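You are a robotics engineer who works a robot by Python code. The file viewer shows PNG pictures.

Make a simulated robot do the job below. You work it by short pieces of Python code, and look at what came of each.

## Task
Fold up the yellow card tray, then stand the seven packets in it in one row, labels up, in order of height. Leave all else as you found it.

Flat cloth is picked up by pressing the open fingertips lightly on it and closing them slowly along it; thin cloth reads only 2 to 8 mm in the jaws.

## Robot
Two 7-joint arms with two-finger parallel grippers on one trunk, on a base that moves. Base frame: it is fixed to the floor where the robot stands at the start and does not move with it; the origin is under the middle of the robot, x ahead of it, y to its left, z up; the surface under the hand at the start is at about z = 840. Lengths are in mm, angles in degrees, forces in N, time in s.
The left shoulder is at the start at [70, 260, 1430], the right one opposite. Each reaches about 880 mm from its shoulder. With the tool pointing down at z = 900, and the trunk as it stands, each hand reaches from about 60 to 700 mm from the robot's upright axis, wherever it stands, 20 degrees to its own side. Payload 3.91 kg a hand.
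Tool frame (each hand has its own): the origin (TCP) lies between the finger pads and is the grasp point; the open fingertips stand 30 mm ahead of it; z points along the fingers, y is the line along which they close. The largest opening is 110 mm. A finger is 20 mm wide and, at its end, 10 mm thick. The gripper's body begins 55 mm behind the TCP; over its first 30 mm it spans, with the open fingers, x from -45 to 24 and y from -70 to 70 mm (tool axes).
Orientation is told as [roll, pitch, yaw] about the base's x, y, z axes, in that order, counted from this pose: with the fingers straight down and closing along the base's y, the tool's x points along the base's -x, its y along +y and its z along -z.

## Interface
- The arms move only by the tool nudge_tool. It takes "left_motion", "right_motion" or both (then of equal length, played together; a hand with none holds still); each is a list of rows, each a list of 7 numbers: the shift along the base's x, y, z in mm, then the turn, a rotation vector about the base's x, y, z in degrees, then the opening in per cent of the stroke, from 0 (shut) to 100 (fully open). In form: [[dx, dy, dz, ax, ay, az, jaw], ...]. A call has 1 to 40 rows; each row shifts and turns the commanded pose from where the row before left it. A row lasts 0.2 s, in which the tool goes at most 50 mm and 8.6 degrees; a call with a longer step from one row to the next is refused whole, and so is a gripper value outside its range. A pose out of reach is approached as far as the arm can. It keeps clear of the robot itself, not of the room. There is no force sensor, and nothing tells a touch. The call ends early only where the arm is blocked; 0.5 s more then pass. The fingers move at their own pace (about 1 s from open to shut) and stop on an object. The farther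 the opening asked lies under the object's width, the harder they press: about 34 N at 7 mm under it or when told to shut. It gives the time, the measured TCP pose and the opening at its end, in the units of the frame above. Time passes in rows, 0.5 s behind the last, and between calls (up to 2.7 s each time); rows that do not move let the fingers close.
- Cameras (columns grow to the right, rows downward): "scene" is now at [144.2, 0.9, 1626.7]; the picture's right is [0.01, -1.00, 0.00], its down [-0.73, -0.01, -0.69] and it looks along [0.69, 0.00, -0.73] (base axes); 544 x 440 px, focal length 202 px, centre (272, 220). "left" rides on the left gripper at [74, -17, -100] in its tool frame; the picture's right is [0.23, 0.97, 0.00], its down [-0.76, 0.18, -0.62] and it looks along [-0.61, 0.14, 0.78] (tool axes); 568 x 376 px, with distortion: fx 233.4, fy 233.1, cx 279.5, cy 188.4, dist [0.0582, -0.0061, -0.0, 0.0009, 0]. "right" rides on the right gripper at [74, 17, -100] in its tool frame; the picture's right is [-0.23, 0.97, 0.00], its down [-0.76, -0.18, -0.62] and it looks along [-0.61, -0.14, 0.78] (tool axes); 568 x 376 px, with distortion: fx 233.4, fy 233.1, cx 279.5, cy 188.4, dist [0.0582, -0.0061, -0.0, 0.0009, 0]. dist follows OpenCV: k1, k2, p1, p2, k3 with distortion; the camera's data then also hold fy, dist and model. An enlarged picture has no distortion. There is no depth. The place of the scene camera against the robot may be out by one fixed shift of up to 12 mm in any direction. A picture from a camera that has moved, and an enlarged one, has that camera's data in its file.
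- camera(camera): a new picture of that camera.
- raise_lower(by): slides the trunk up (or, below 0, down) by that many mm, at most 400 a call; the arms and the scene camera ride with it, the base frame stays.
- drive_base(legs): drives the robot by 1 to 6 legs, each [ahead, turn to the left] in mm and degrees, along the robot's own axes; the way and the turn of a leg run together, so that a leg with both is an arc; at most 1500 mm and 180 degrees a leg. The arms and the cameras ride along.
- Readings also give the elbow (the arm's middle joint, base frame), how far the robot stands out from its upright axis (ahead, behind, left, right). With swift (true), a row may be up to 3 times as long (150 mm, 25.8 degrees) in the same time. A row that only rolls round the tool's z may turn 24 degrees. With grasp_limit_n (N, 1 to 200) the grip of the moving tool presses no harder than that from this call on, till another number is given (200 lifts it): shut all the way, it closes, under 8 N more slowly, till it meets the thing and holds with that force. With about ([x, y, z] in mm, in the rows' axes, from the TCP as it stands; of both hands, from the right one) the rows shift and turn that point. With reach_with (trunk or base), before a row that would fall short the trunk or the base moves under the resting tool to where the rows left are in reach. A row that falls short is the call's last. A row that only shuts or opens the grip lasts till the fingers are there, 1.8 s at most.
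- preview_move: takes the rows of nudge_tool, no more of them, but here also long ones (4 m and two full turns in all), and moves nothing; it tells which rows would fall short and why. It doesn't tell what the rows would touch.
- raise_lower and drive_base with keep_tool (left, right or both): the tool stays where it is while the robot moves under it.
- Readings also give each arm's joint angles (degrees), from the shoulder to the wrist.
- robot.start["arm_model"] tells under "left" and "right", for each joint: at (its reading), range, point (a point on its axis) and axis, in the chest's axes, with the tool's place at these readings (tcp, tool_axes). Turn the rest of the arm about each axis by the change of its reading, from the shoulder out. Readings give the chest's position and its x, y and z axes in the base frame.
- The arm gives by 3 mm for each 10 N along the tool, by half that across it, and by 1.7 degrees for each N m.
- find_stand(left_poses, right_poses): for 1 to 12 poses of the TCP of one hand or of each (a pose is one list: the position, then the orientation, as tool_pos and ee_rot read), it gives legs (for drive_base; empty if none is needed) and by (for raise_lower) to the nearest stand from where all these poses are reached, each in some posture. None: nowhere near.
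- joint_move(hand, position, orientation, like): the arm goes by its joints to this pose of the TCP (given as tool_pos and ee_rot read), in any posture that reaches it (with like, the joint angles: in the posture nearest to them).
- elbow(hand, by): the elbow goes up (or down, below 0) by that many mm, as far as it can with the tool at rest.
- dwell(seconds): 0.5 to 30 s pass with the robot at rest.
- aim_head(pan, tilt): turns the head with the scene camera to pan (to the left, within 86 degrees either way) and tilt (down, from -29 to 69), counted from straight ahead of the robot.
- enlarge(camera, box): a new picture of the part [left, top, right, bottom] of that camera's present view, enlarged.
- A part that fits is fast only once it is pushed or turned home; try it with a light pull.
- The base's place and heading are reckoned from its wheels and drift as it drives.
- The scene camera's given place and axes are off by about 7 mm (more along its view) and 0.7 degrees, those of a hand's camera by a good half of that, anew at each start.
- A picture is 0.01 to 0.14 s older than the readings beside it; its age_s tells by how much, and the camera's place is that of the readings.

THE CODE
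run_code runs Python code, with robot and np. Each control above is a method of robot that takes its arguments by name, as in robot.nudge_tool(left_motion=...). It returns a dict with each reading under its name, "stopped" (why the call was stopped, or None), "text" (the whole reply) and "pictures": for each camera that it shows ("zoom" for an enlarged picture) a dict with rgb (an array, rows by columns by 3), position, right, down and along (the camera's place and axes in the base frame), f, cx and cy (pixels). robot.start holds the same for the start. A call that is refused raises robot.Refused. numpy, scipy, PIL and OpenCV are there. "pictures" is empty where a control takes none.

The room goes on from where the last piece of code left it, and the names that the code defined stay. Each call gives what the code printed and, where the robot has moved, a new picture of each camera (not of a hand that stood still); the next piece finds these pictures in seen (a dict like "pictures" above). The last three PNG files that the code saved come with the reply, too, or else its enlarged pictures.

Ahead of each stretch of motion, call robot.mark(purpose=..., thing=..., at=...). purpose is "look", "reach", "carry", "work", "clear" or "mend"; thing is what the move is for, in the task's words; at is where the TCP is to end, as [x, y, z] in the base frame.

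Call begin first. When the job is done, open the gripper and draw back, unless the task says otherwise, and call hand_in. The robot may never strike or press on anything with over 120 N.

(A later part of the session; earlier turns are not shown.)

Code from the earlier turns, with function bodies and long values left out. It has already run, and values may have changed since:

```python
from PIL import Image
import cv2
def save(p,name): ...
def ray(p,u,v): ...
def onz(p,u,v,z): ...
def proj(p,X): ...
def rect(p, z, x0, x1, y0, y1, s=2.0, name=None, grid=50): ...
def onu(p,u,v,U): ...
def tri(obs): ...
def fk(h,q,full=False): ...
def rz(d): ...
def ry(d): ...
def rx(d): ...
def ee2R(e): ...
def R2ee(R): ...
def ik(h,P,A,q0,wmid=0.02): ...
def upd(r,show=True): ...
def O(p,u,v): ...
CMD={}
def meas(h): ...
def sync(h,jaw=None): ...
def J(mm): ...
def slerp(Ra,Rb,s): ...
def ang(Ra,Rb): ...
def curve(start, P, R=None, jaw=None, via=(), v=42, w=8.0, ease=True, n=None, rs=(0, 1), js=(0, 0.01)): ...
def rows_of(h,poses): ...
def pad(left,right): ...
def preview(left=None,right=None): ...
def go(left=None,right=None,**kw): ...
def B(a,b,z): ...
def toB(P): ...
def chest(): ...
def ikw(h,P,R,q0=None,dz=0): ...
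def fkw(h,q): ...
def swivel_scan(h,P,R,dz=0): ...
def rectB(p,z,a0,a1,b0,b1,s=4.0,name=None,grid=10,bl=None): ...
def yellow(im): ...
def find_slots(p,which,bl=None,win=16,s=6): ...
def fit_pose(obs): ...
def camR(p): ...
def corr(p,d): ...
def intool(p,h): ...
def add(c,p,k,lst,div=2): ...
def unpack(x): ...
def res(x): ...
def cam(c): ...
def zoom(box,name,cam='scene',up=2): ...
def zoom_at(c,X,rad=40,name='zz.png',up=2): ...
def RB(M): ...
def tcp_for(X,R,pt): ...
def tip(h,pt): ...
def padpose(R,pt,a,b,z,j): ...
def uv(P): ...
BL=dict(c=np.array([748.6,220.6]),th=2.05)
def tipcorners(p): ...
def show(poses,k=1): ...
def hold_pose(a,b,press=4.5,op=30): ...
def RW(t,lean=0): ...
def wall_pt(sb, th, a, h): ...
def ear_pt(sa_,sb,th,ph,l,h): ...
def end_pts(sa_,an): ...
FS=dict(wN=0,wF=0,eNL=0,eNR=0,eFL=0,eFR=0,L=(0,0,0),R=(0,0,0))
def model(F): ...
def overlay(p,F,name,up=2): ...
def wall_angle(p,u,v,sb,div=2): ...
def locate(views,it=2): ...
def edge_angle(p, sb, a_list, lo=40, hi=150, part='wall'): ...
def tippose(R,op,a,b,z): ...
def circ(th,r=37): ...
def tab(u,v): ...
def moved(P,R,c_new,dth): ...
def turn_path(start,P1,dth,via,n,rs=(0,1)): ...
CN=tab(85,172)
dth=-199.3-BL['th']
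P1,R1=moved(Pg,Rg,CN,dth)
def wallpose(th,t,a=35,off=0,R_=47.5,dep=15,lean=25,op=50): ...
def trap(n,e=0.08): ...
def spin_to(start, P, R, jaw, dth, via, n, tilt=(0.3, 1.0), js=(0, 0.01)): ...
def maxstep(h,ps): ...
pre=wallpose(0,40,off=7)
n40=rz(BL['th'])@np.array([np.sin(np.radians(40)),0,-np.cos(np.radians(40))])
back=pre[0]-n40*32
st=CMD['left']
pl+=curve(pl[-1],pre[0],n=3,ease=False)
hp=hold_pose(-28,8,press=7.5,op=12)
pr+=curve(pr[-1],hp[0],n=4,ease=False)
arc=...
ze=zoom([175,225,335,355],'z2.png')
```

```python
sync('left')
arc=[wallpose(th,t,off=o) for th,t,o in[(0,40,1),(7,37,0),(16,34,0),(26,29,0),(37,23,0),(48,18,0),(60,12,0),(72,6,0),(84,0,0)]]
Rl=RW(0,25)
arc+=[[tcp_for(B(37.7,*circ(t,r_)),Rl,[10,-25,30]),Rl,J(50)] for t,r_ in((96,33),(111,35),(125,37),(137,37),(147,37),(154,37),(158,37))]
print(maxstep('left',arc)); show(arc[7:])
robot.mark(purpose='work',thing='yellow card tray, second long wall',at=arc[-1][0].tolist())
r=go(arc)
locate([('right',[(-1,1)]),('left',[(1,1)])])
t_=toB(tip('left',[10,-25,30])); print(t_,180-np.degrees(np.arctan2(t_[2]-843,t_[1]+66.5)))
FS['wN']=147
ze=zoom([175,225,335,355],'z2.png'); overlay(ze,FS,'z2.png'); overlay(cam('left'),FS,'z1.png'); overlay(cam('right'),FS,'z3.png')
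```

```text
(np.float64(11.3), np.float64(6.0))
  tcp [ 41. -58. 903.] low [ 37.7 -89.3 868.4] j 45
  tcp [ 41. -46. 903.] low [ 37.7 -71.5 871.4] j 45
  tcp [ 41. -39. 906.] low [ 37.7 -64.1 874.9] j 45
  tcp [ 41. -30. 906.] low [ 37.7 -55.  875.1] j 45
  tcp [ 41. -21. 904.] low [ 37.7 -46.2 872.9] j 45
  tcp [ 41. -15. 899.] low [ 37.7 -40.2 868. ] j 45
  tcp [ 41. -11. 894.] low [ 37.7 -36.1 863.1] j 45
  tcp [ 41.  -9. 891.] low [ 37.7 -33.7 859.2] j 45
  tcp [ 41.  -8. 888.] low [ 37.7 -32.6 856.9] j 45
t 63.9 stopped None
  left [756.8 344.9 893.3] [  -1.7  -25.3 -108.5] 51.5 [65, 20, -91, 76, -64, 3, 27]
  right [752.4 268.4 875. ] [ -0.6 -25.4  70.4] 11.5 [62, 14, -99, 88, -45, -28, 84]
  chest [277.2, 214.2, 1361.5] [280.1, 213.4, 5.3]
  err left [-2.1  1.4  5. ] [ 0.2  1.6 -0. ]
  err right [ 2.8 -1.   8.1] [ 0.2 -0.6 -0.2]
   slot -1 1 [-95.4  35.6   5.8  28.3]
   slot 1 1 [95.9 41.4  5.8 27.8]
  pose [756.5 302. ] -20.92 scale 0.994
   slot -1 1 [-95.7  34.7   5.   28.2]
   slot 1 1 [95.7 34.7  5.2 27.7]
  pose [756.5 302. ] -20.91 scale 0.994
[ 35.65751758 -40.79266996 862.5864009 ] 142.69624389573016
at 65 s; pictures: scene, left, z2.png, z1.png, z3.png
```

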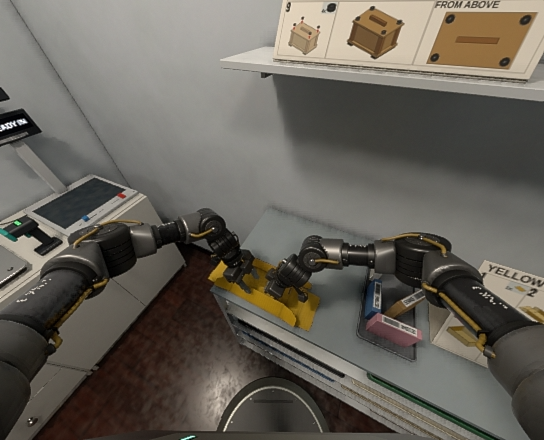

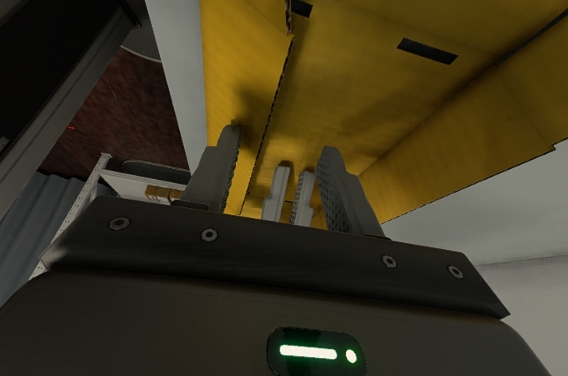

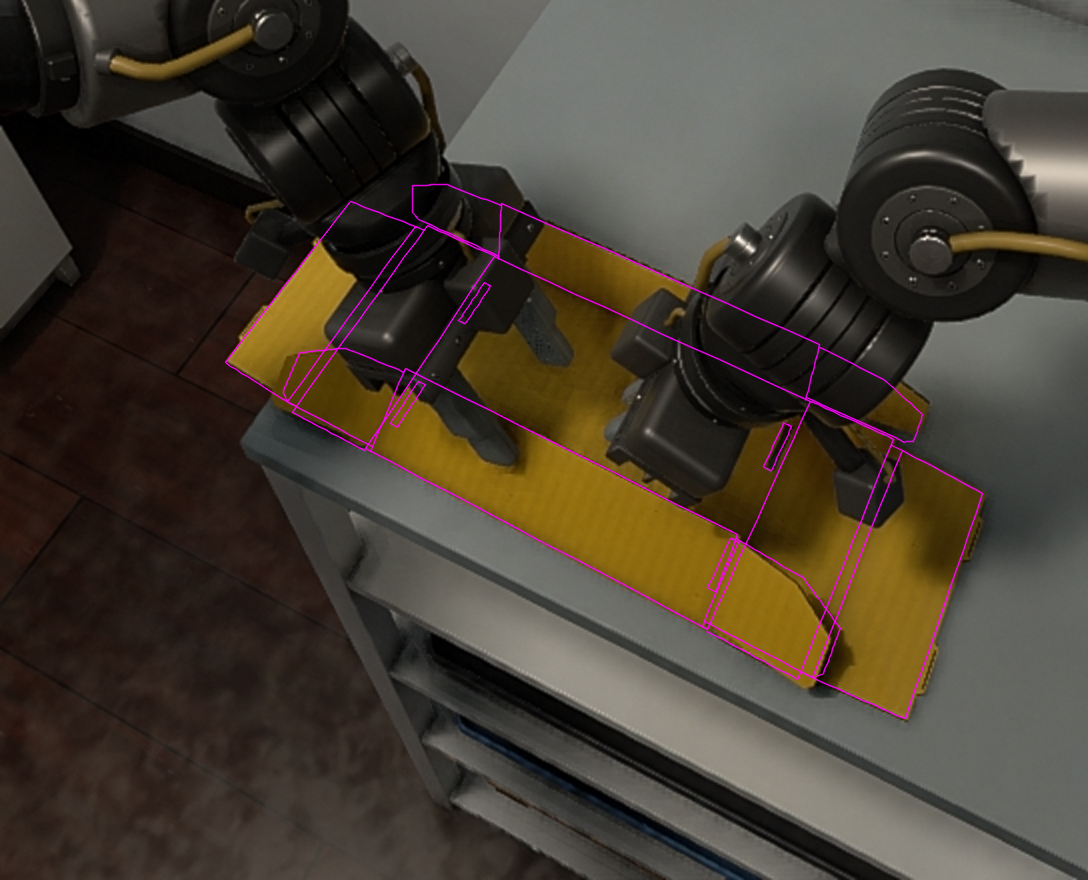

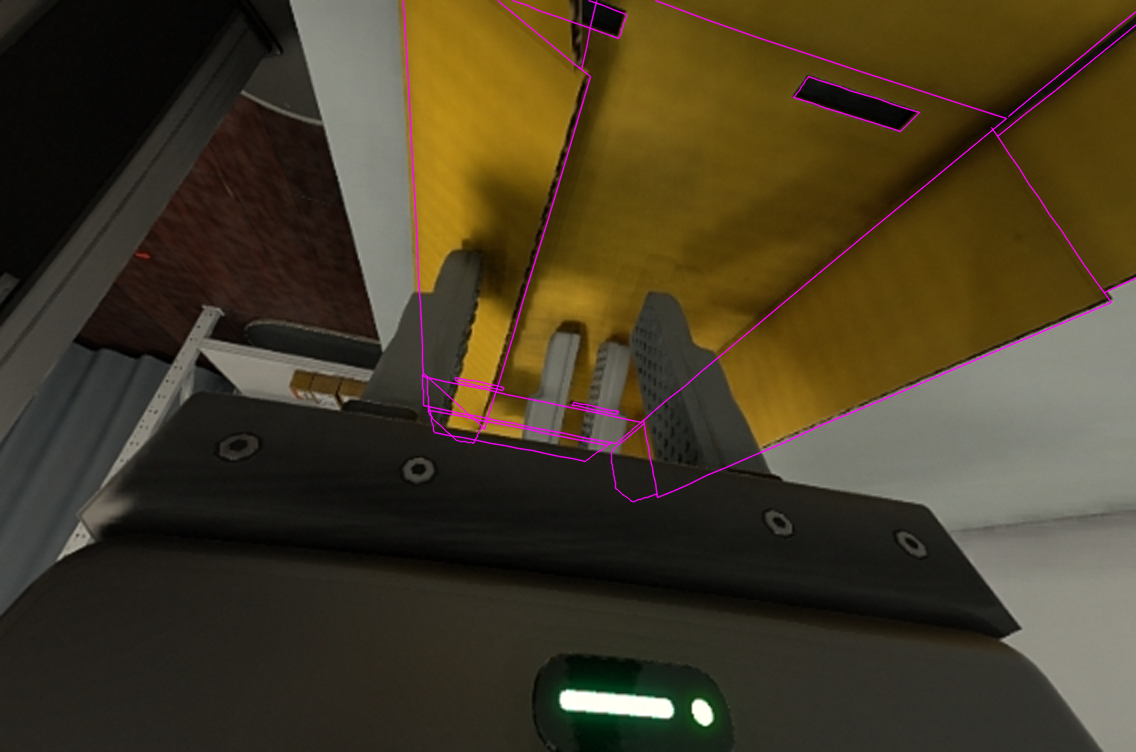

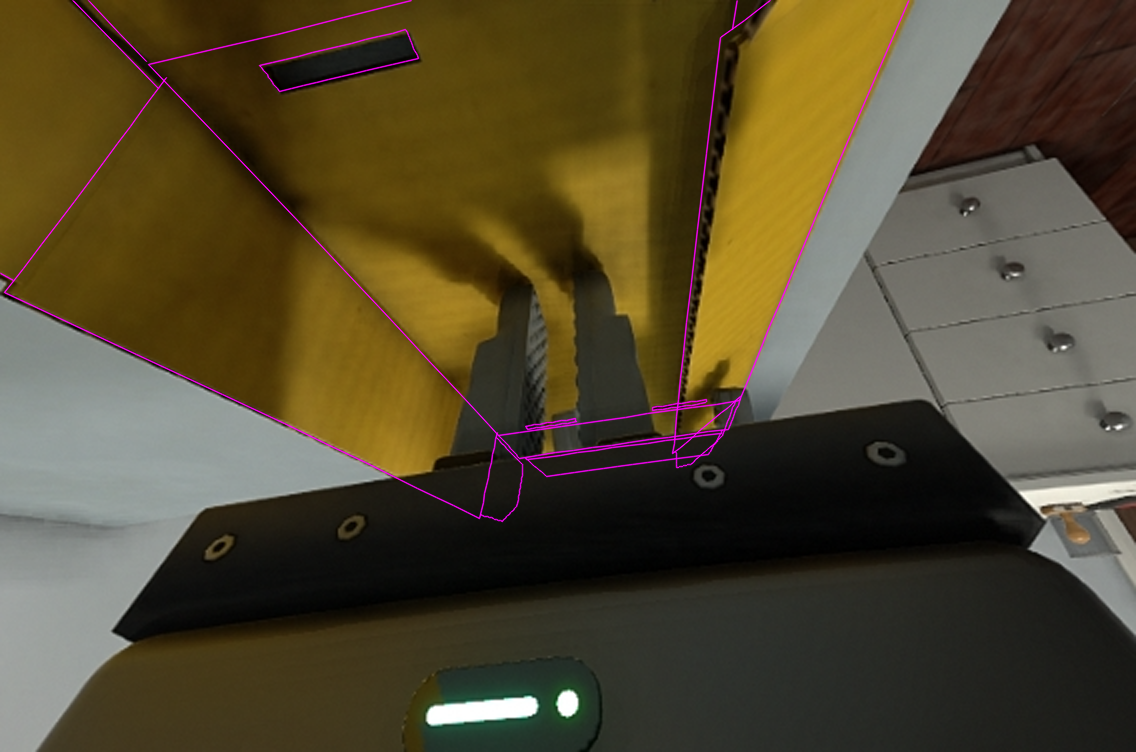

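```python
def Bv(v): return rz(BL['th'])@np.array([v[1],v[0],v[2]])
FV=np.array([[x,y*s,z] for x in(-10,10) for s in(-1,1) for y,z in((10,30),(15,12),(17,0))],float)
def earpose(sb,ph,R,th=77,lc=38,ztcp=889,extra=0):
    t=np.radians(th); f=np.radians(ph); n=np.array([0,-sb*np.sin(t),np.cos(t)]); av=np.array([1.,0,0])
    m=Bv(-av*np.sin(f)+n*np.cos(f)); d=Bv(av*np.cos(f)+n*np.sin(f)); H=B(*wall_pt(sb,th,99.5,0))
    sup=((FV@R.T)@m).max(); cen=R@np.array([0,0,18.])
    A=np.array([m,d,[0,0,1]]); rhs=np.array([m@H-1-sup+extra,d@H+lc-d@cen,ztcp])
    return [np.linalg.solve(A,rhs),R,0]
Re=RW(0,20)
PH=(-5,15,35,55,75,95,115,133,148,160)
e1=[earpose(-1,ph,Re) for ph in PH]
s1=earpose(-1,-10,Re,extra=-9)
st=CMD['left']
pl=curve(st,s1[0],Re,0,via=[B(41,-25,925),B(60,-100,955),s1[0]+[0,0,62]],v=24,js=(0.25,0.3))
show(pl); print(); show(e1); print(maxstep('left',pl+e1))
preview(pl+e1)
```

```text
tcp [ 41. -17. 898.] low [ 36.1 -52.3 866.4] j 45
  tcp [ 45. -32. 913.] low [ 41.1 -66.6 881.9] j 45
  tcp [ 53. -48. 925.] low [ 49.9 -61.9 893.5] j 7
  tcp [ 64. -64. 933.] low [ 61.5 -74.3 901.9] j 0
  tcp [ 78. -80. 938.] low [ 76.  -89.8 906.7] j 0
  tcp [ 95. -93. 939.] low [  93.  -103.4  907. ] j 0
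  tcp [ 113. -104.  933.] low [ 111.2 -113.8  901.2] j 0
  tcp [ 128. -110.  919.] low [ 127.  -120.1  887.8] j 0
  tcp [ 137. -112.  900.] low [ 135.6 -122.4  868.1] j 0
  tcp [ 138. -113.  889.] low [ 136.7 -112.6  857.4] j 0

  tcp [142. -99. 889.] low [140.7 -99.2 857.4] j 0
  tcp [148. -85. 889.] low [147.3 -85.4 857.4] j 0
  tcp [148. -68. 889.] low [147.5 -68.  857.4] j 0
  tcp [141. -51. 889.] low [140.2 -51.3 857.4] j 0
  tcp [131. -40. 889.] low [130.2 -40.1 857.4] j 0
  tcp [118. -33. 889.] low [116.9 -33.2 857.4] j 0
  tcp [106. -30. 889.] low [105.1 -30.2 857.4] j 0
  tcp [ 93. -32. 889.] low [ 92.6 -31.8 857.4] j 0
  tcp [ 83. -37. 889.] low [ 82.1 -37.2 857.4] j 0
  tcp [ 76. -44. 889.] low [ 74.7 -44.3 857.4] j 0
(np.float64(21.6), np.float64(0.63))
20 rows: every row is in reach
at 65 s; pictures: scene
```

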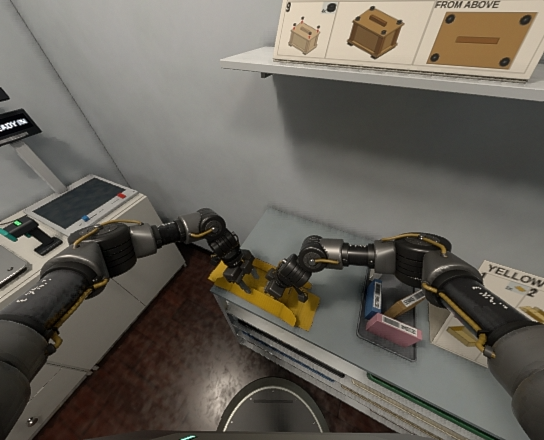

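```python
robot.mark(purpose='work',thing='yellow card tray, ears',at=e1[-1][0].tolist())
r=go(pl+e1)
locate([('right',[(-1,1),(-1,-1)]),('left',[(1,1)])])
FS.update(wN=75,eNL=155,eFL=-8,eFR=-8,eNR=-8)
ze=zoom([175,225,335,355],'z2.png'); overlay(ze,FS,'z2.png'); overlay(cam('left'),FS,'z1.png'); overlay(cam('right'),FS,'z3.png')
```

```text
t 70.3 stopped None
  left [744.  388.4 889.9] [  -0.5  -20.2 -110.7] 0.0 [65, 26, -92, 84, -65, -3, 27]
  right [752.6 268.3 874.9] [ -0.1 -25.5  70.3] 11.5 [62, 14, -98, 89, -45, -28, 85]
  chest [279.0, 213.6, 1359.3] [280.1, 213.4, 5.3]
  err left [1.8 0.  0.9] [-0.   0.5  0. ]
  err right [ 3.  -1.1  8. ] [ 0.4 -0.3 -0.1]
   slot -1 1 [-96.7  34.4   5.   28.2]
   slot 1 1 [95.  34.3  5.2 27.7]
  pose [755.9 301.3] -20.88 scale 0.995
   slot -1 1 [-95.9  34.7   5.   28.2]
   slot 1 1 [95.8 34.7  5.2 27.7]
  pose [755.9 301.3] -20.87 scale 0.995
at 70 s; pictures: scene, left, z2.png, z1.png, z3.png
```

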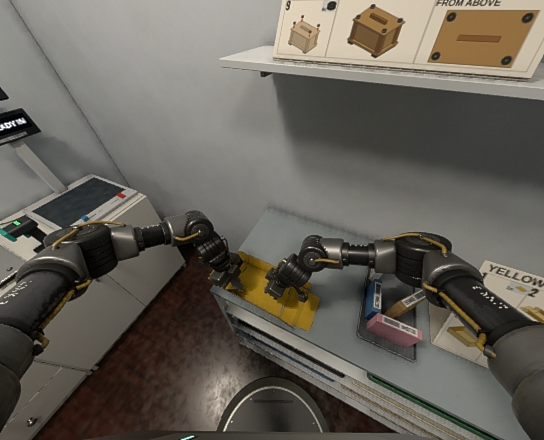

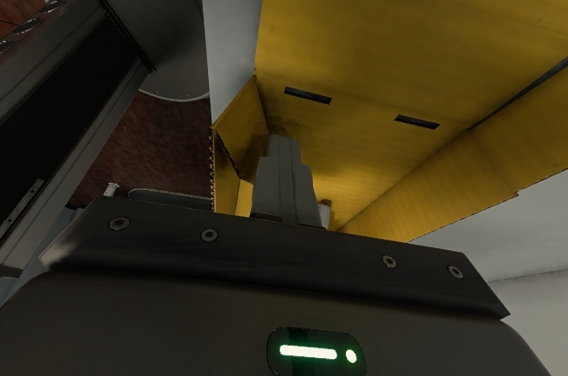

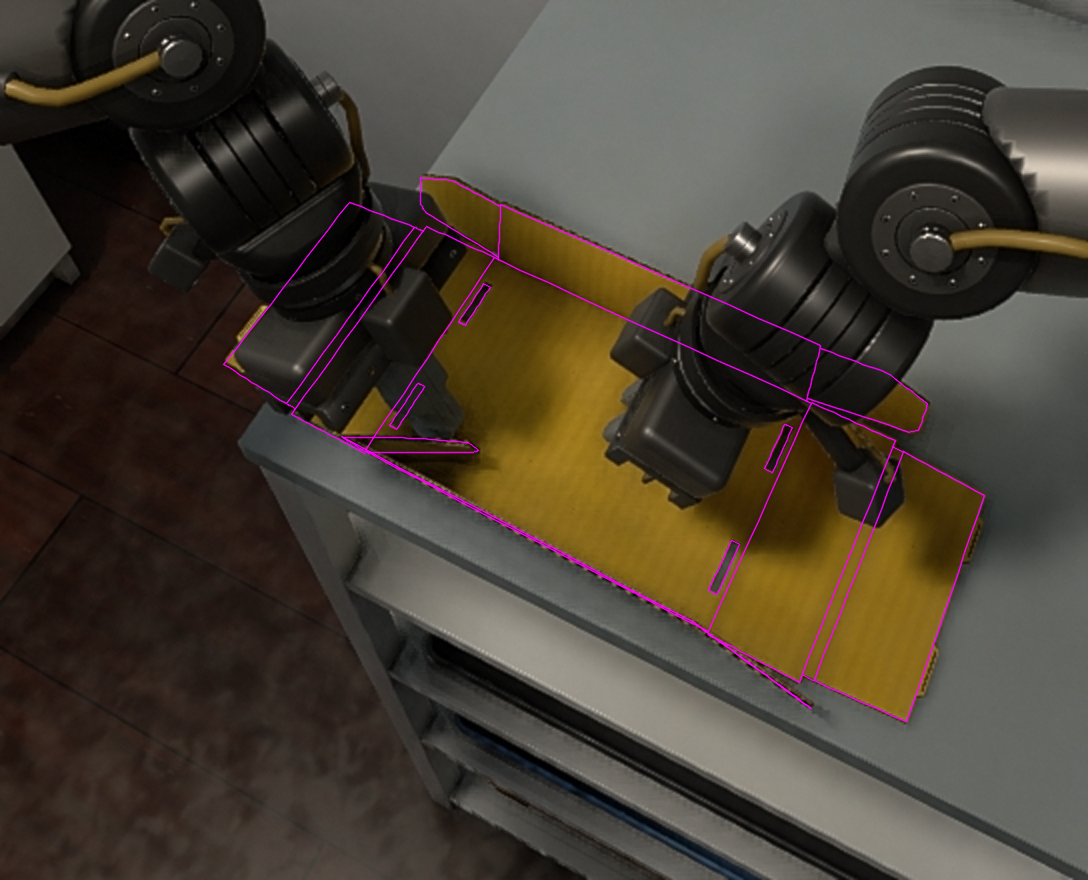

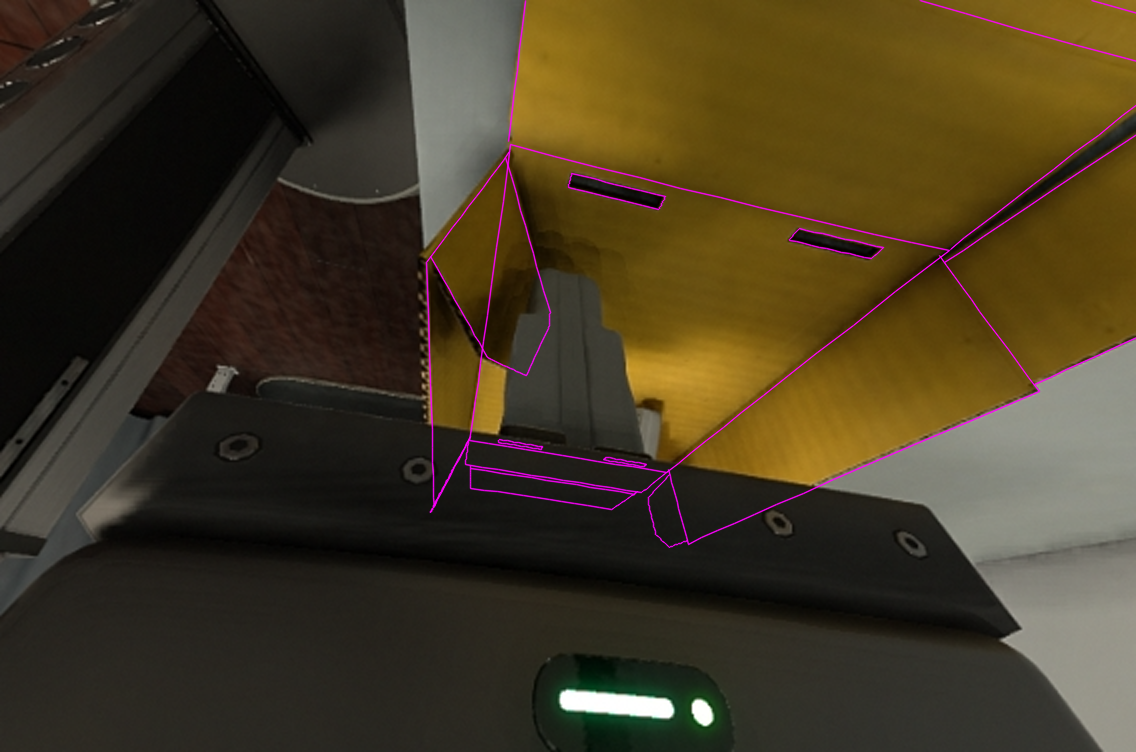

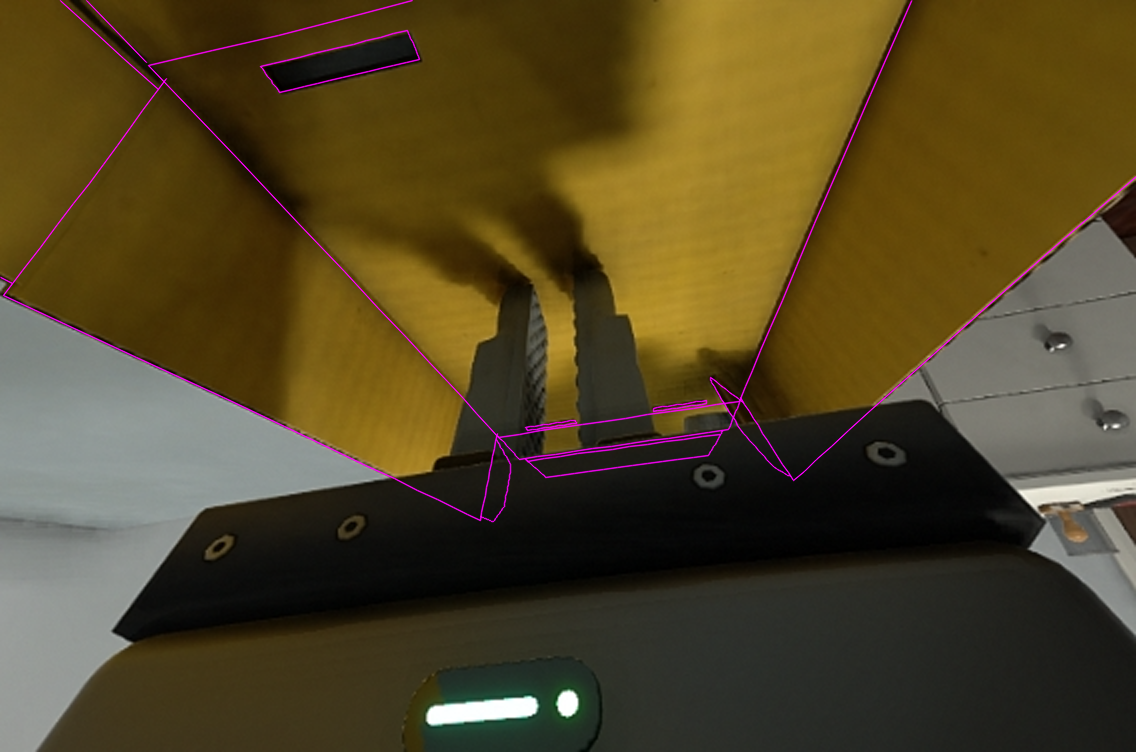

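```python
Re=RW(0,20)
s2=earpose(1,-10,Re,extra=-9)
st=CMD['left']
pl=curve(st,s2[0],Re,0,via=[B(108,-22,905),B(120,20,960),B(135,112,965),s2[0]+[0,0,55]],v=26)
show(pl)
robot.mark(purpose='reach',thing='yellow card tray, ears',at=s2[0].tolist())
r=go(pl)
FS.update(wN=76,eNL=82)
ze=zoom([175,225,335,355],'z2.png'); overlay(ze,FS,'z2.png'); overlay(cam('left'),FS,'z1.png')
```

```text
tcp [ 85. -37. 895.] low [ 84.2 -36.7 863.3] j 0
  tcp [ 98. -20. 909.] low [ 97.  -19.9 877.3] j 0
  tcp [107.  -1. 922.] low [ 1.063e+02 -7.000e-01  8.909e+02] j 0
  tcp [115.  21. 934.] low [113.8  20.5 902.4] j 0
  tcp [121.  43. 943.] low [120.3  43.4 911.1] j 0
  tcp [127.  68. 947.] low [126.2  67.6 915.6] j 0
  tcp [133.  92. 944.] low [131.7  91.9 912.5] j 0
  tcp [136. 109. 927.] low [135.5 108.7 895. ] j 0
  tcp [137. 112. 902.] low [136.6 112.4 870.1] j 0
  tcp [138. 113. 889.] low [136.7 112.6 857.4] j 0
t 72.8 stopped None
  left [909.9 389.2 889.1] [  -0.6  -19.9 -110.7] 0.0 [72, -7, -146, 15, -36, 59, 32]
  right [752.6 268.3 874.9] [ -0.1 -25.5  70.3] 11.5 [62, 14, -98, 89, -45, -28, 85]
  chest [279.0, 213.4, 1358.8] [280.1, 213.4, 5.3]
  err left [-0.1 -0.5  0.1] [ 0.3  0.5 -0. ]
  err right [ 3.  -1.1  8. ] [ 0.4 -0.3 -0.1]
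at 73 s; pictures: scene, left, z2.png, z1.png
```

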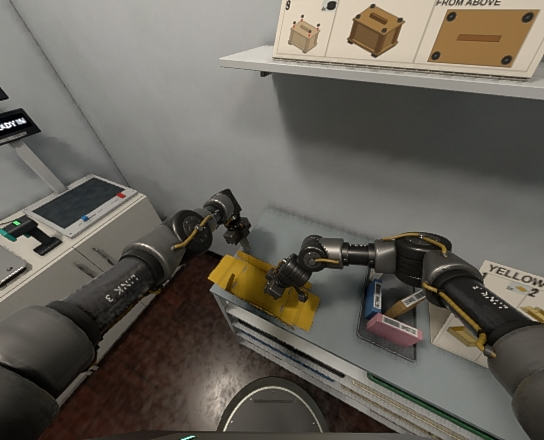

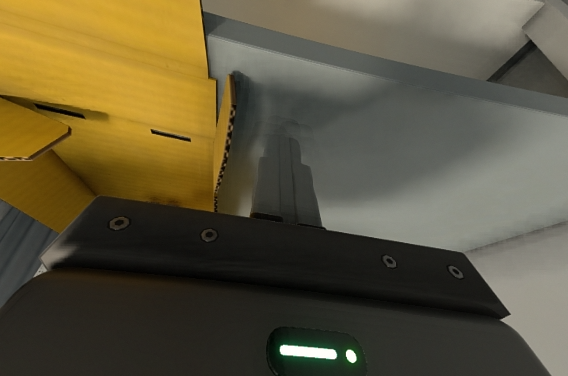

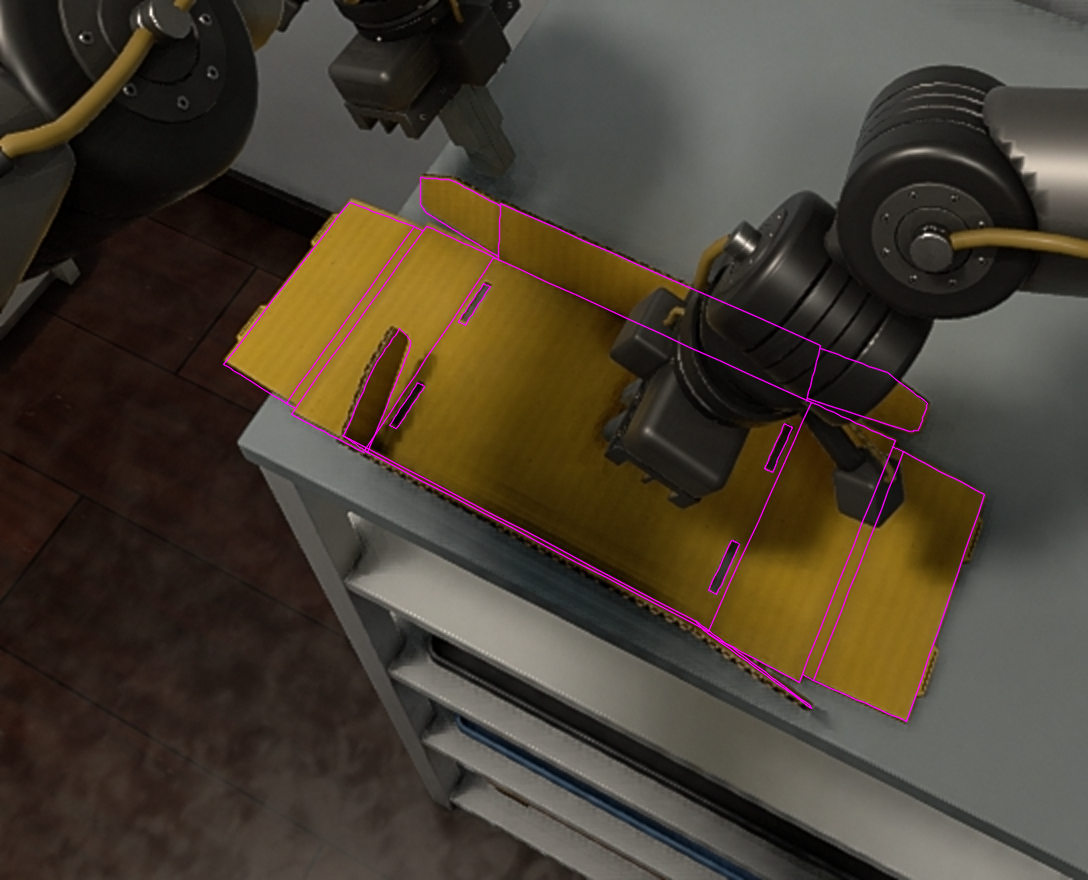

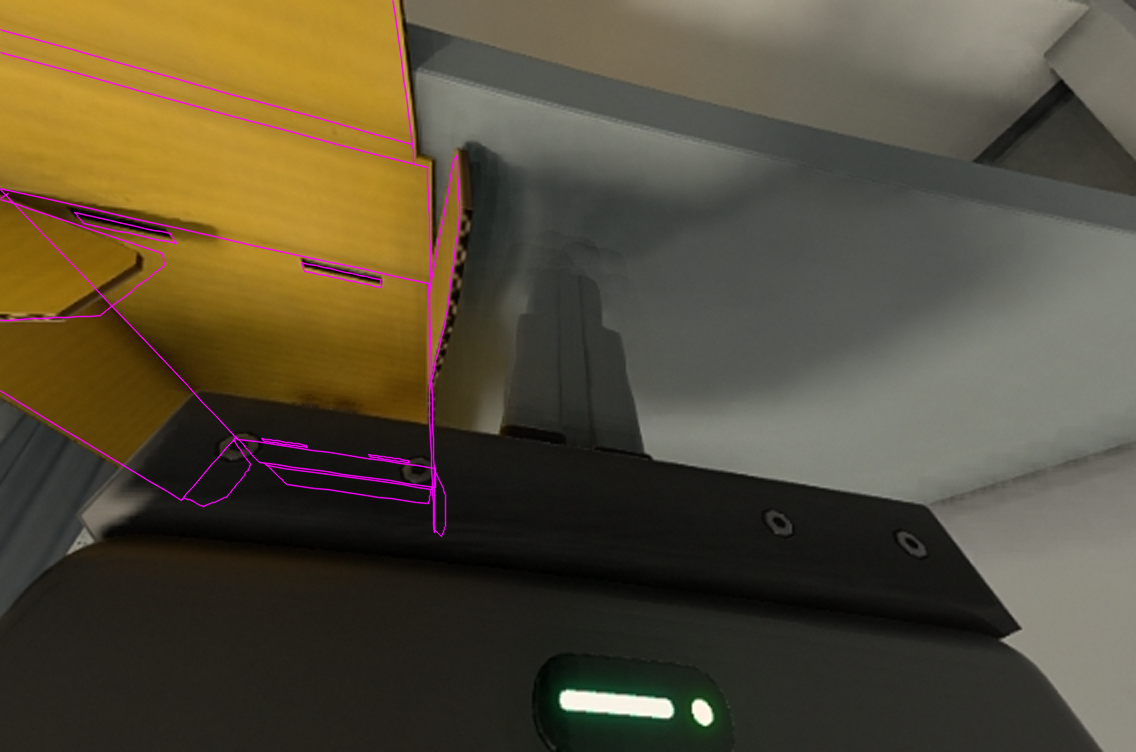

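```python
e2=[earpose(1,ph,Re) for ph in PH[:-1]+(162,)]
rr=preview(e2)
if 'every row is in reach' in rr['text']:
    robot.mark(purpose='work',thing='yellow card tray, ears',at=e2[-1][0].tolist())
    r=go(e2)
    FS.update(wN=73,eNL=80,eFL=158,wF=75)
    ze=zoom([175,225,335,355],'z2.png'); overlay(ze,FS,'z2.png'); overlay(cam('left'),FS,'z1.png'); overlay(cam('right'),FS,'z3.png')
```

```text
10 rows: every row is in reach
t 75.2 stopped None
  left [825.1 354.9 888.8] [  -0.6  -19.9 -110.7] 0.0 [76, 10, -114, 61, -52, 18, 29]
  right [752.6 268.4 874.9] [ -0.1 -25.5  70.3] 11.5 [62, 14, -98, 89, -45, -28, 85]
  chest [279.1, 213.3, 1359.5] [280.1, 213.4, 5.3]
  err left [ 0.   0.3 -0.2] [ 0.3  0.5 -0. ]
  err right [ 3. -1.  8.] [ 0.4 -0.3 -0.1]
at 75 s; pictures: scene, left, z2.png, z1.png, z3.png
```

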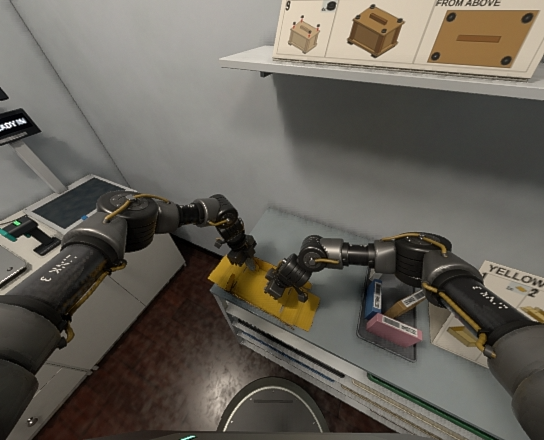

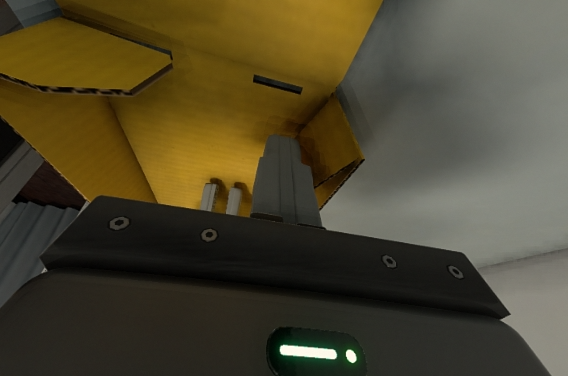

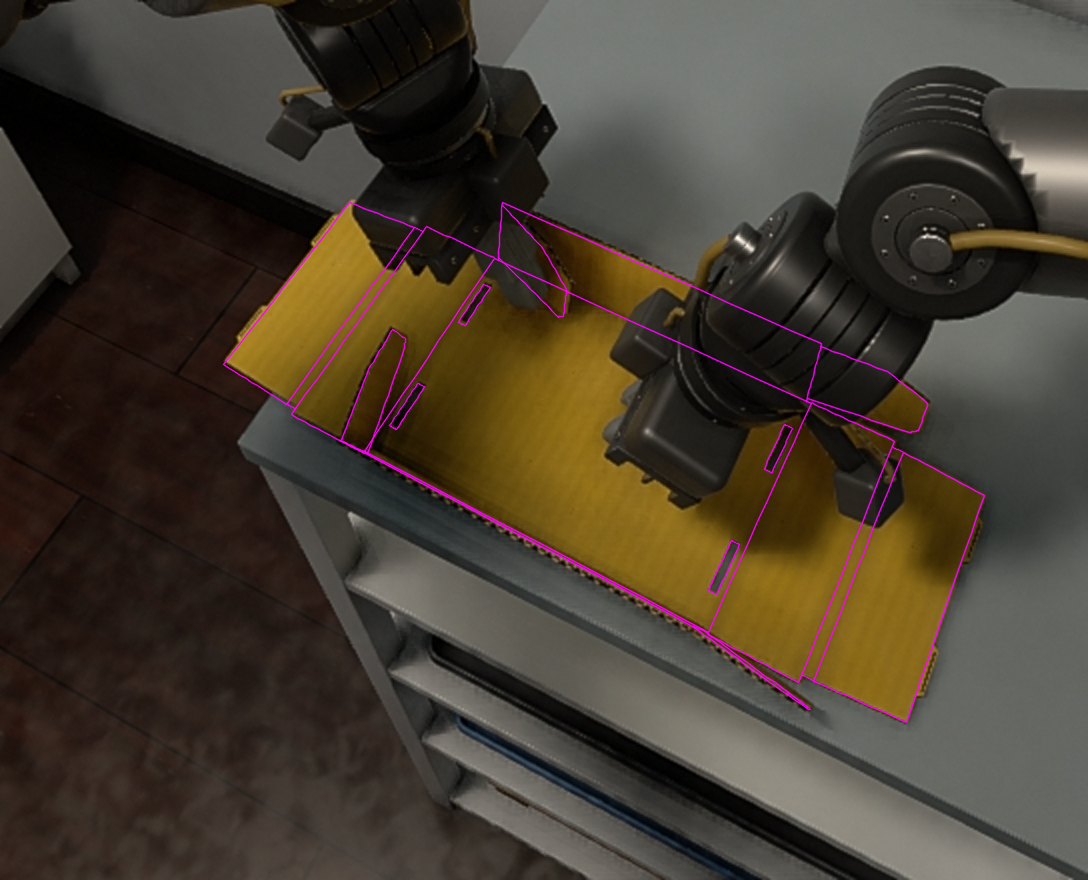

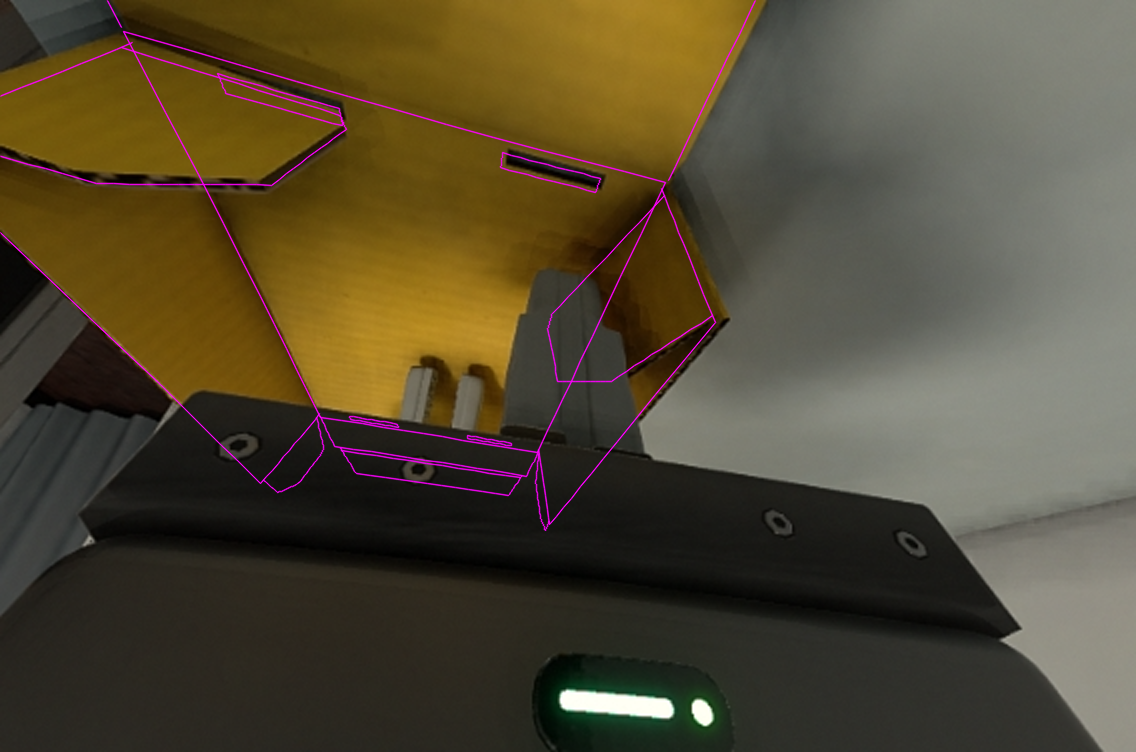

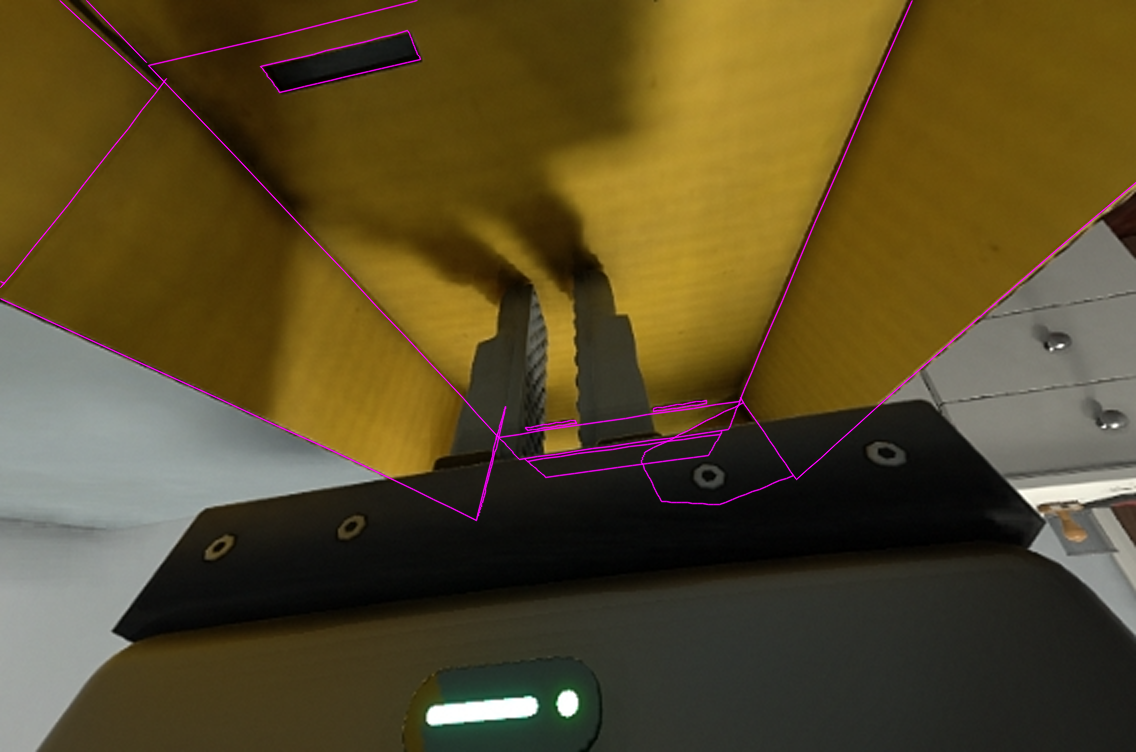

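```python
from scipy.optimize import minimize
FP=np.array([(0,30),(10,30),(10,11),(14,11),(15,-5),(18,-20),(19,-55),(0,-55)],float)
def hand2d(a,z,t,op):
    # tool tilted by t (tip inward); returns polygons A (outer), B (inner)
    zt=np.array([-np.sin(np.radians(t)),-np.cos(np.radians(t))]); yt=np.array([np.cos(np.radians(t)),-np.sin(np.radians(t))])
    T=np.array([a,z]); return [T+np.outer(s*(FP[:,0]+op/2),yt)+np.outer(FP[:,1],zt) for s in(1,-1)]
def at2d(pt,a,z,t,op):
    # TCP so that the named corner is at (a,z): 'Ap' pad corner of outer finger, 'Bo' outer corner of inner finger
    A_,B_=hand2d(0,0,t,op); q={'Ap':A_[0],'Bo':B_[1],'Bp':B_[0],'T':np.zeros(2)}[pt]; return np.array([a-q[0],z-q[1],t,op])
LL=np.array([48.7,6.2,46.1])
def chain(q):
    t=np.radians(np.cumsum(q)); d=np.c_[np.cos(t),np.sin(t)]; return np.vstack([[102.3,842],[102.3,842]+np.cumsum(d*LL[:,None],0)]),d
def segd(p,a,b):
    ab=b-a; s=np.clip((p-a)@ab/(ab@ab),0,1); v=p-a-s*ab; return np.hypot(*v),s,v
def contacts(q,polys):
    N,d=chain(q); C=[]
    for k,Pg_ in enumerate(polys):
        for j in(0,1,3):
            best=min(((segd(Pg_[j],N[i],N[i+1]),i) for i in range(3)),key=lambda x:x[0][0])
            (ds,s,v),i=best
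            if ds<4: C.append((k,Pg_[j],i,s,-v/(ds+1e-9),ds))
        for i,s in((0,1),(1,1),(2,1)):
            p=N[i+1]; best=min(((segd(p,Pg_[j],Pg_[(j+1)%8]),j) for j in range(8)),key=lambda x:x[0][0])
            (ds,ss,v),j=best
            if ds<4 and 0<ss<1: C.append((k,p-v,i,s,v/(ds+1e-9),ds))
    return C
def simulate(keys,mu=0.7,step=0.4,k=2.0,ks=(1,1,1),log=None):
    q=np.zeros(3); qp=np.zeros(3); out=[]; K=k*np.array(ks)*180/np.pi*np.pi/180; fn={}
    prev=hand2d(*keys[0])
    for ki,(k0,k1) in enumerate(zip(keys[:-1],keys[1:])):
        n=max(1,int(np.abs(k1-k0).max()/step))
        for s in np.linspace(0,1,n+1)[1:]:
            kk=k0+(k1-k0)*s; polys=hand2d(*kk); C=contacts(q,prev); dv=[(polys[i]-prev[i])[:2].mean(0) for i in(0,1)]
            N0,d0=chain(q)
            def jac(i,s_):
                p=N0[i]+(N0[i+1]-N0[i])*s_; Jm=np.zeros((2,3))
                for j in range(i+1): r=p-N0[j]; Jm[:,j]=np.array([-r[1],r[0]])*np.pi/180
                return Jm
            rowsn=[];
            for kf,pf,i,s_,nrm,ds in C:
                Jm=jac(i,s_); tg=np.array([-nrm[1],nrm[0]]); rowsn.append((nrm@Jm,ds-nrm@dv[kf]-1.0,tg@Jm,-tg@dv[kf],mu*40*max(0,1-ds),40))
            # ears' top edge (springy), floor under the tab
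            ea=np.array([99.5+max(0,min(6.5,(90-q[0])*0.85)),893.8])
            for i in(1,2):
                ds,s_,v=segd(ea,N0[i],N0[i+1]); nr=np.array([d0[i][1],-d0[i][0]])
                if 0<s_<1 and q[:i+1].sum()>120 and ds<8: rowsn.append((nr@jac(i,s_),-(v@nr)-1,np.zeros(3),0,0,0.25))
            if q.sum()>200: rowsn.append((jac(2,1.07)[1],(N0[2]+d0[2]*49.3)[1]-843,np.zeros(3),0,0,1.0))
            def E(dq):
                x=q+dq; e=0.5*(K*(x-qp)**2).sum()*np.pi/180; g=K*(x-qp)*np.pi/180
                for lim,i in((90,0),(125,1),(125,2)):
                    if x[i]>lim: e+=0.5*16*(x[i]-lim)**2*np.pi/180; g[i]+=16*(x[i]-lim)*np.pi/180
                for jn,gap,jt,sl,f,kc in rowsn:
                    p=gap+jn@dq
                    if p<0: e+=0.5*kc*p*p; g=g+kc*p*jn
                    if f>0: u=sl+jt@dq; w=np.sqrt(u*u+0.03**2); e+=f*w; g=g+f*u/w*jt
                return e+0.5*0.3*dq@dq,g+0.3*dq
            q=q+minimize(E,np.zeros(3),jac=True,method='BFGS',options=dict(gtol=1e-3)).x
            qp=np.maximum(qp,0.5*q); prev=polys
        Fa=[sum(40*max(0,1-c[5]) for c in contacts(q,prev) if c[0]==f) for f in(0,1)]
        out.append((kk.copy(),q.copy(),Fa))
    return out
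def draw(out,name,cols=6,S=1.7):
    W,H=int(200*S),int(150*S); rows=(len(out)+cols-1)//cols; im=np.full((H*rows,W*cols,3),255,np.uint8)
    for i,(kk,q,F) in enumerate(out):
        ox,oy=(i%cols)*W,(i//cols)*H
        T=lambda p: np.round(np.c_[ox+(235-np.array(p)[:,0])*S,oy+(950-np.array(p)[:,1]).clip(0,149)*S]).astype(np.int32)
        cv2.polylines(im,[T([(169,810),(169,841),(36,841)])],False,(120,120,120),1); cv2.polylines(im,[T([(99.5,845),(99.5,893.8)])],False,(0,160,0),2)
        for Pg_ in hand2d(*kk): cv2.polylines(im,[T(Pg_)],True,(0,0,0),1)
        cv2.polylines(im,[T(chain(q)[0])],False,(220,140,0),2)
        cv2.putText(im,f"{i} {q.round().astype(int).tolist()} A{F[0]:.1f} B{F[1]:.1f}",(ox+4,oy+H-6),0,0.45,(200,0,0))
    Image.fromarray(im).save(name)
op=36
keys=[at2d('Bo',197,826,40,op),at2d('Bo',194,838,40,op),at2d('Bo',186,856,40,op),at2d('Bo',172,874,38,op),at2d('Bo',152,890,36,op),at2d('Bo',128,902,34,op),at2d('Bo',104,908,32,op),at2d('Bo',84,909,30,op),at2d('Ap',104,884,28,op),at2d('Ap',104,878,20,op),at2d('Ap',104,872,10,op),at2d('Ap',104,864,2,op),at2d('Ap',104,860,0,op),at2d('Ap',104,860,0,22),at2d('Ap',103.5,860,0,9)]
out=simulate(keys); draw(out,'r1.png',5,1.2)
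for mu in(0.2,1.1): print(mu,[o[1].round().astype(int).tolist() for o in simulate(keys,mu)])
```

```text
0.2 [[3, 2, 1], [5, 12, 12], [7, 25, 24], [33, 23, 20], [57, 25, 21], [76, 28, 23], [84, 37, 29], [89, 44, 37], [89, 55, 47], [89, 63, 57], [88, 70, 66], [89, 72, 68], [89, 78, 79], [90, 86, 93]]
1.1 [[3, 2, 2], [4, 13, 12], [7, 26, 23], [21, 37, 33], [42, 42, 36], [64, 42, 34], [83, 37, 30], [91, 43, 35], [89, 55, 46], [89, 65, 56], [88, 72, 64], [89, 74, 66], [89, 73, 84], [90, 78, 100]]
at 75 s; pictures: r1.png
```

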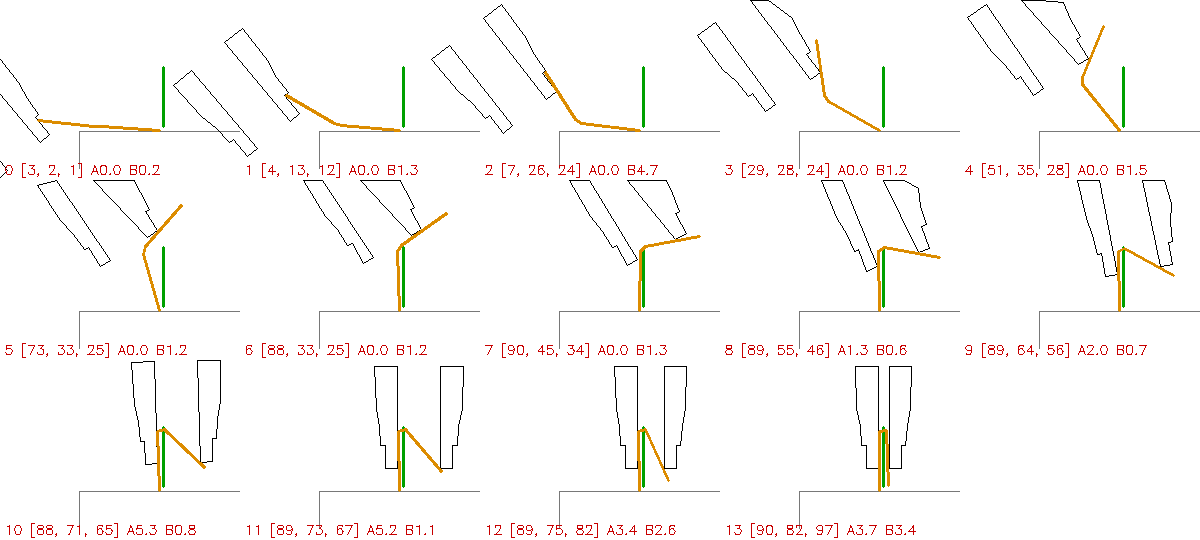

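```python
op=30
keys=[at2d('Bo',200,824,40,op),at2d('Bo',196,834,40,op),at2d('Bo',194,848,40,op),at2d('Bo',190,863,40,op),at2d('Bo',181,878,39,op),at2d('Bo',166,890,38,op),at2d('Bo',148,898,37,op),at2d('Bo',128,904,35,op),at2d('Bo',108,907,33,op),at2d('Bo',92,908,31,op),at2d('Bo',78,907,29,op),at2d('Ap',105,883,26,op),at2d('Ap',104.5,879,19,op),at2d('Ap',104.5,874,12,op),at2d('Ap',104.5,869,5,op),at2d('Ap',104.5,865,0,op),at2d('Ap',104.5,861,0,20),at2d('Ap',103.5,857,0,9)]
out=simulate(keys); draw(out,'r1.png',6,1.0)
for mu in(0.2,1.1): print(mu,[o[1].round().astype(int).tolist() for o in simulate(keys,mu)])
def endpose(k,b=0): return [B(k[0],b,k[1]),RB(rx(-k[2])),J(k[3])]
EP=[endpose(k) for k in keys]
st=CMD['left']; zt=EP[0][1][:,2]
back=EP[0][0]-zt*34+Bv([4,0,0])
pl=curve(st,B(104,22,912),n=2,ease=False)
pl+=spin_to(pl[-1],back,EP[0][1],J(op),90,[B(135,10,965),B(270,0,960),back-zt*35],13,tilt=(0,1),js=(0.4,0.45))
pl+=curve(pl[-1],EP[0][0],n=3,ease=False)
show(pl); print(maxstep('left',pl+EP[1:]))
preview(pl+EP[1:])
q,e,m=ikw('left',EP[0][0],EP[0][1]); print(q.round(),m,uv(fkw('left',q)[2][3]),fkw('left',q)[2][3].round())
```

```text
0.2 [[1, 0, 0], [6, 3, 3], [12, 7, 6], [19, 11, 10], [25, 19, 16], [40, 20, 17], [58, 23, 18], [75, 27, 19], [86, 30, 21], [91, 37, 27], [88, 52, 39], [88, 59, 48], [88, 66, 57], [87, 71, 64], [88, 74, 69], [89, 80, 80], [90, 88, 91]]
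1.1 [[1, 0, 0], [6, 4, 3], [12, 7, 6], [17, 12, 11], [24, 20, 18], [31, 31, 27], [44, 39, 33], [60, 42, 35], [75, 40, 33], [89, 38, 29], [93, 49, 35], [90, 61, 46], [88, 69, 55], [87, 74, 62], [88, 77, 66], [88, 77, 84], [90, 89, 90]]
  tcp [ 89.  34. 900.] low [ 88.4  33.8 868.9] j 0
  tcp [104.  22. 912.] low [103.1  22.  880.4] j 0
  tcp [110.  20. 920.] low [107.9  29.4 887.9] j 0
  tcp [125.  17. 931.] low [122.4  25.1 899.5] j 0
  tcp [143.  14. 939.] low [139.7  21.  906.7] j 0
  tcp [161.  11. 943.] low [158.   17.2 910.5] j 0
  tcp [181.   9. 944.] low [176.7  13.5 911.3] j 0
  tcp [200.   7. 942.] low [195.3   9.8 909.3] j 0
  tcp [219.   5. 937.] low [222.9  16.4 898.7] j 27
  tcp [237.   3. 929.] low [240.6  11.4 889.9] j 27
  tcp [252.   2. 918.] low [256.1   6.5 878. ] j 27
  tcp [265.   1. 903.] low [267.8   1.7 862.6] j 27
  tcp [271.   0. 885.] low [273.5  -2.9 844.4] j 27
  tcp [269.   0. 865.] low [270.5  -7.1 825.7] j 27
  tcp [264.   0. 857.] low [264.2  10.  817.9] j 27
  tcp [256.   0. 848.] low [255.5  10.  809.2] j 27
  tcp [247.   0. 840.] low [246.9  10.  800.5] j 27
  tcp [238.   0. 831.] low [238.3  10.  791.9] j 27
(np.float64(22.1), np.float64(7.6))
35 rows: left hand would fall short: row 15 (row 15: the arm is stretched; short by 7.0 mm and 4.0 degrees; another posture of the arm reaches the last pose; with reach_with the robot looks for a place from which the rows are in reach)
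[  60.   12. -144.   11.   -0.   78.  132.] 3.4337743750466245 [-117.   -39.1] [ 630.  566. 1152.]
at 75 s; pictures: scene, r1.png
```

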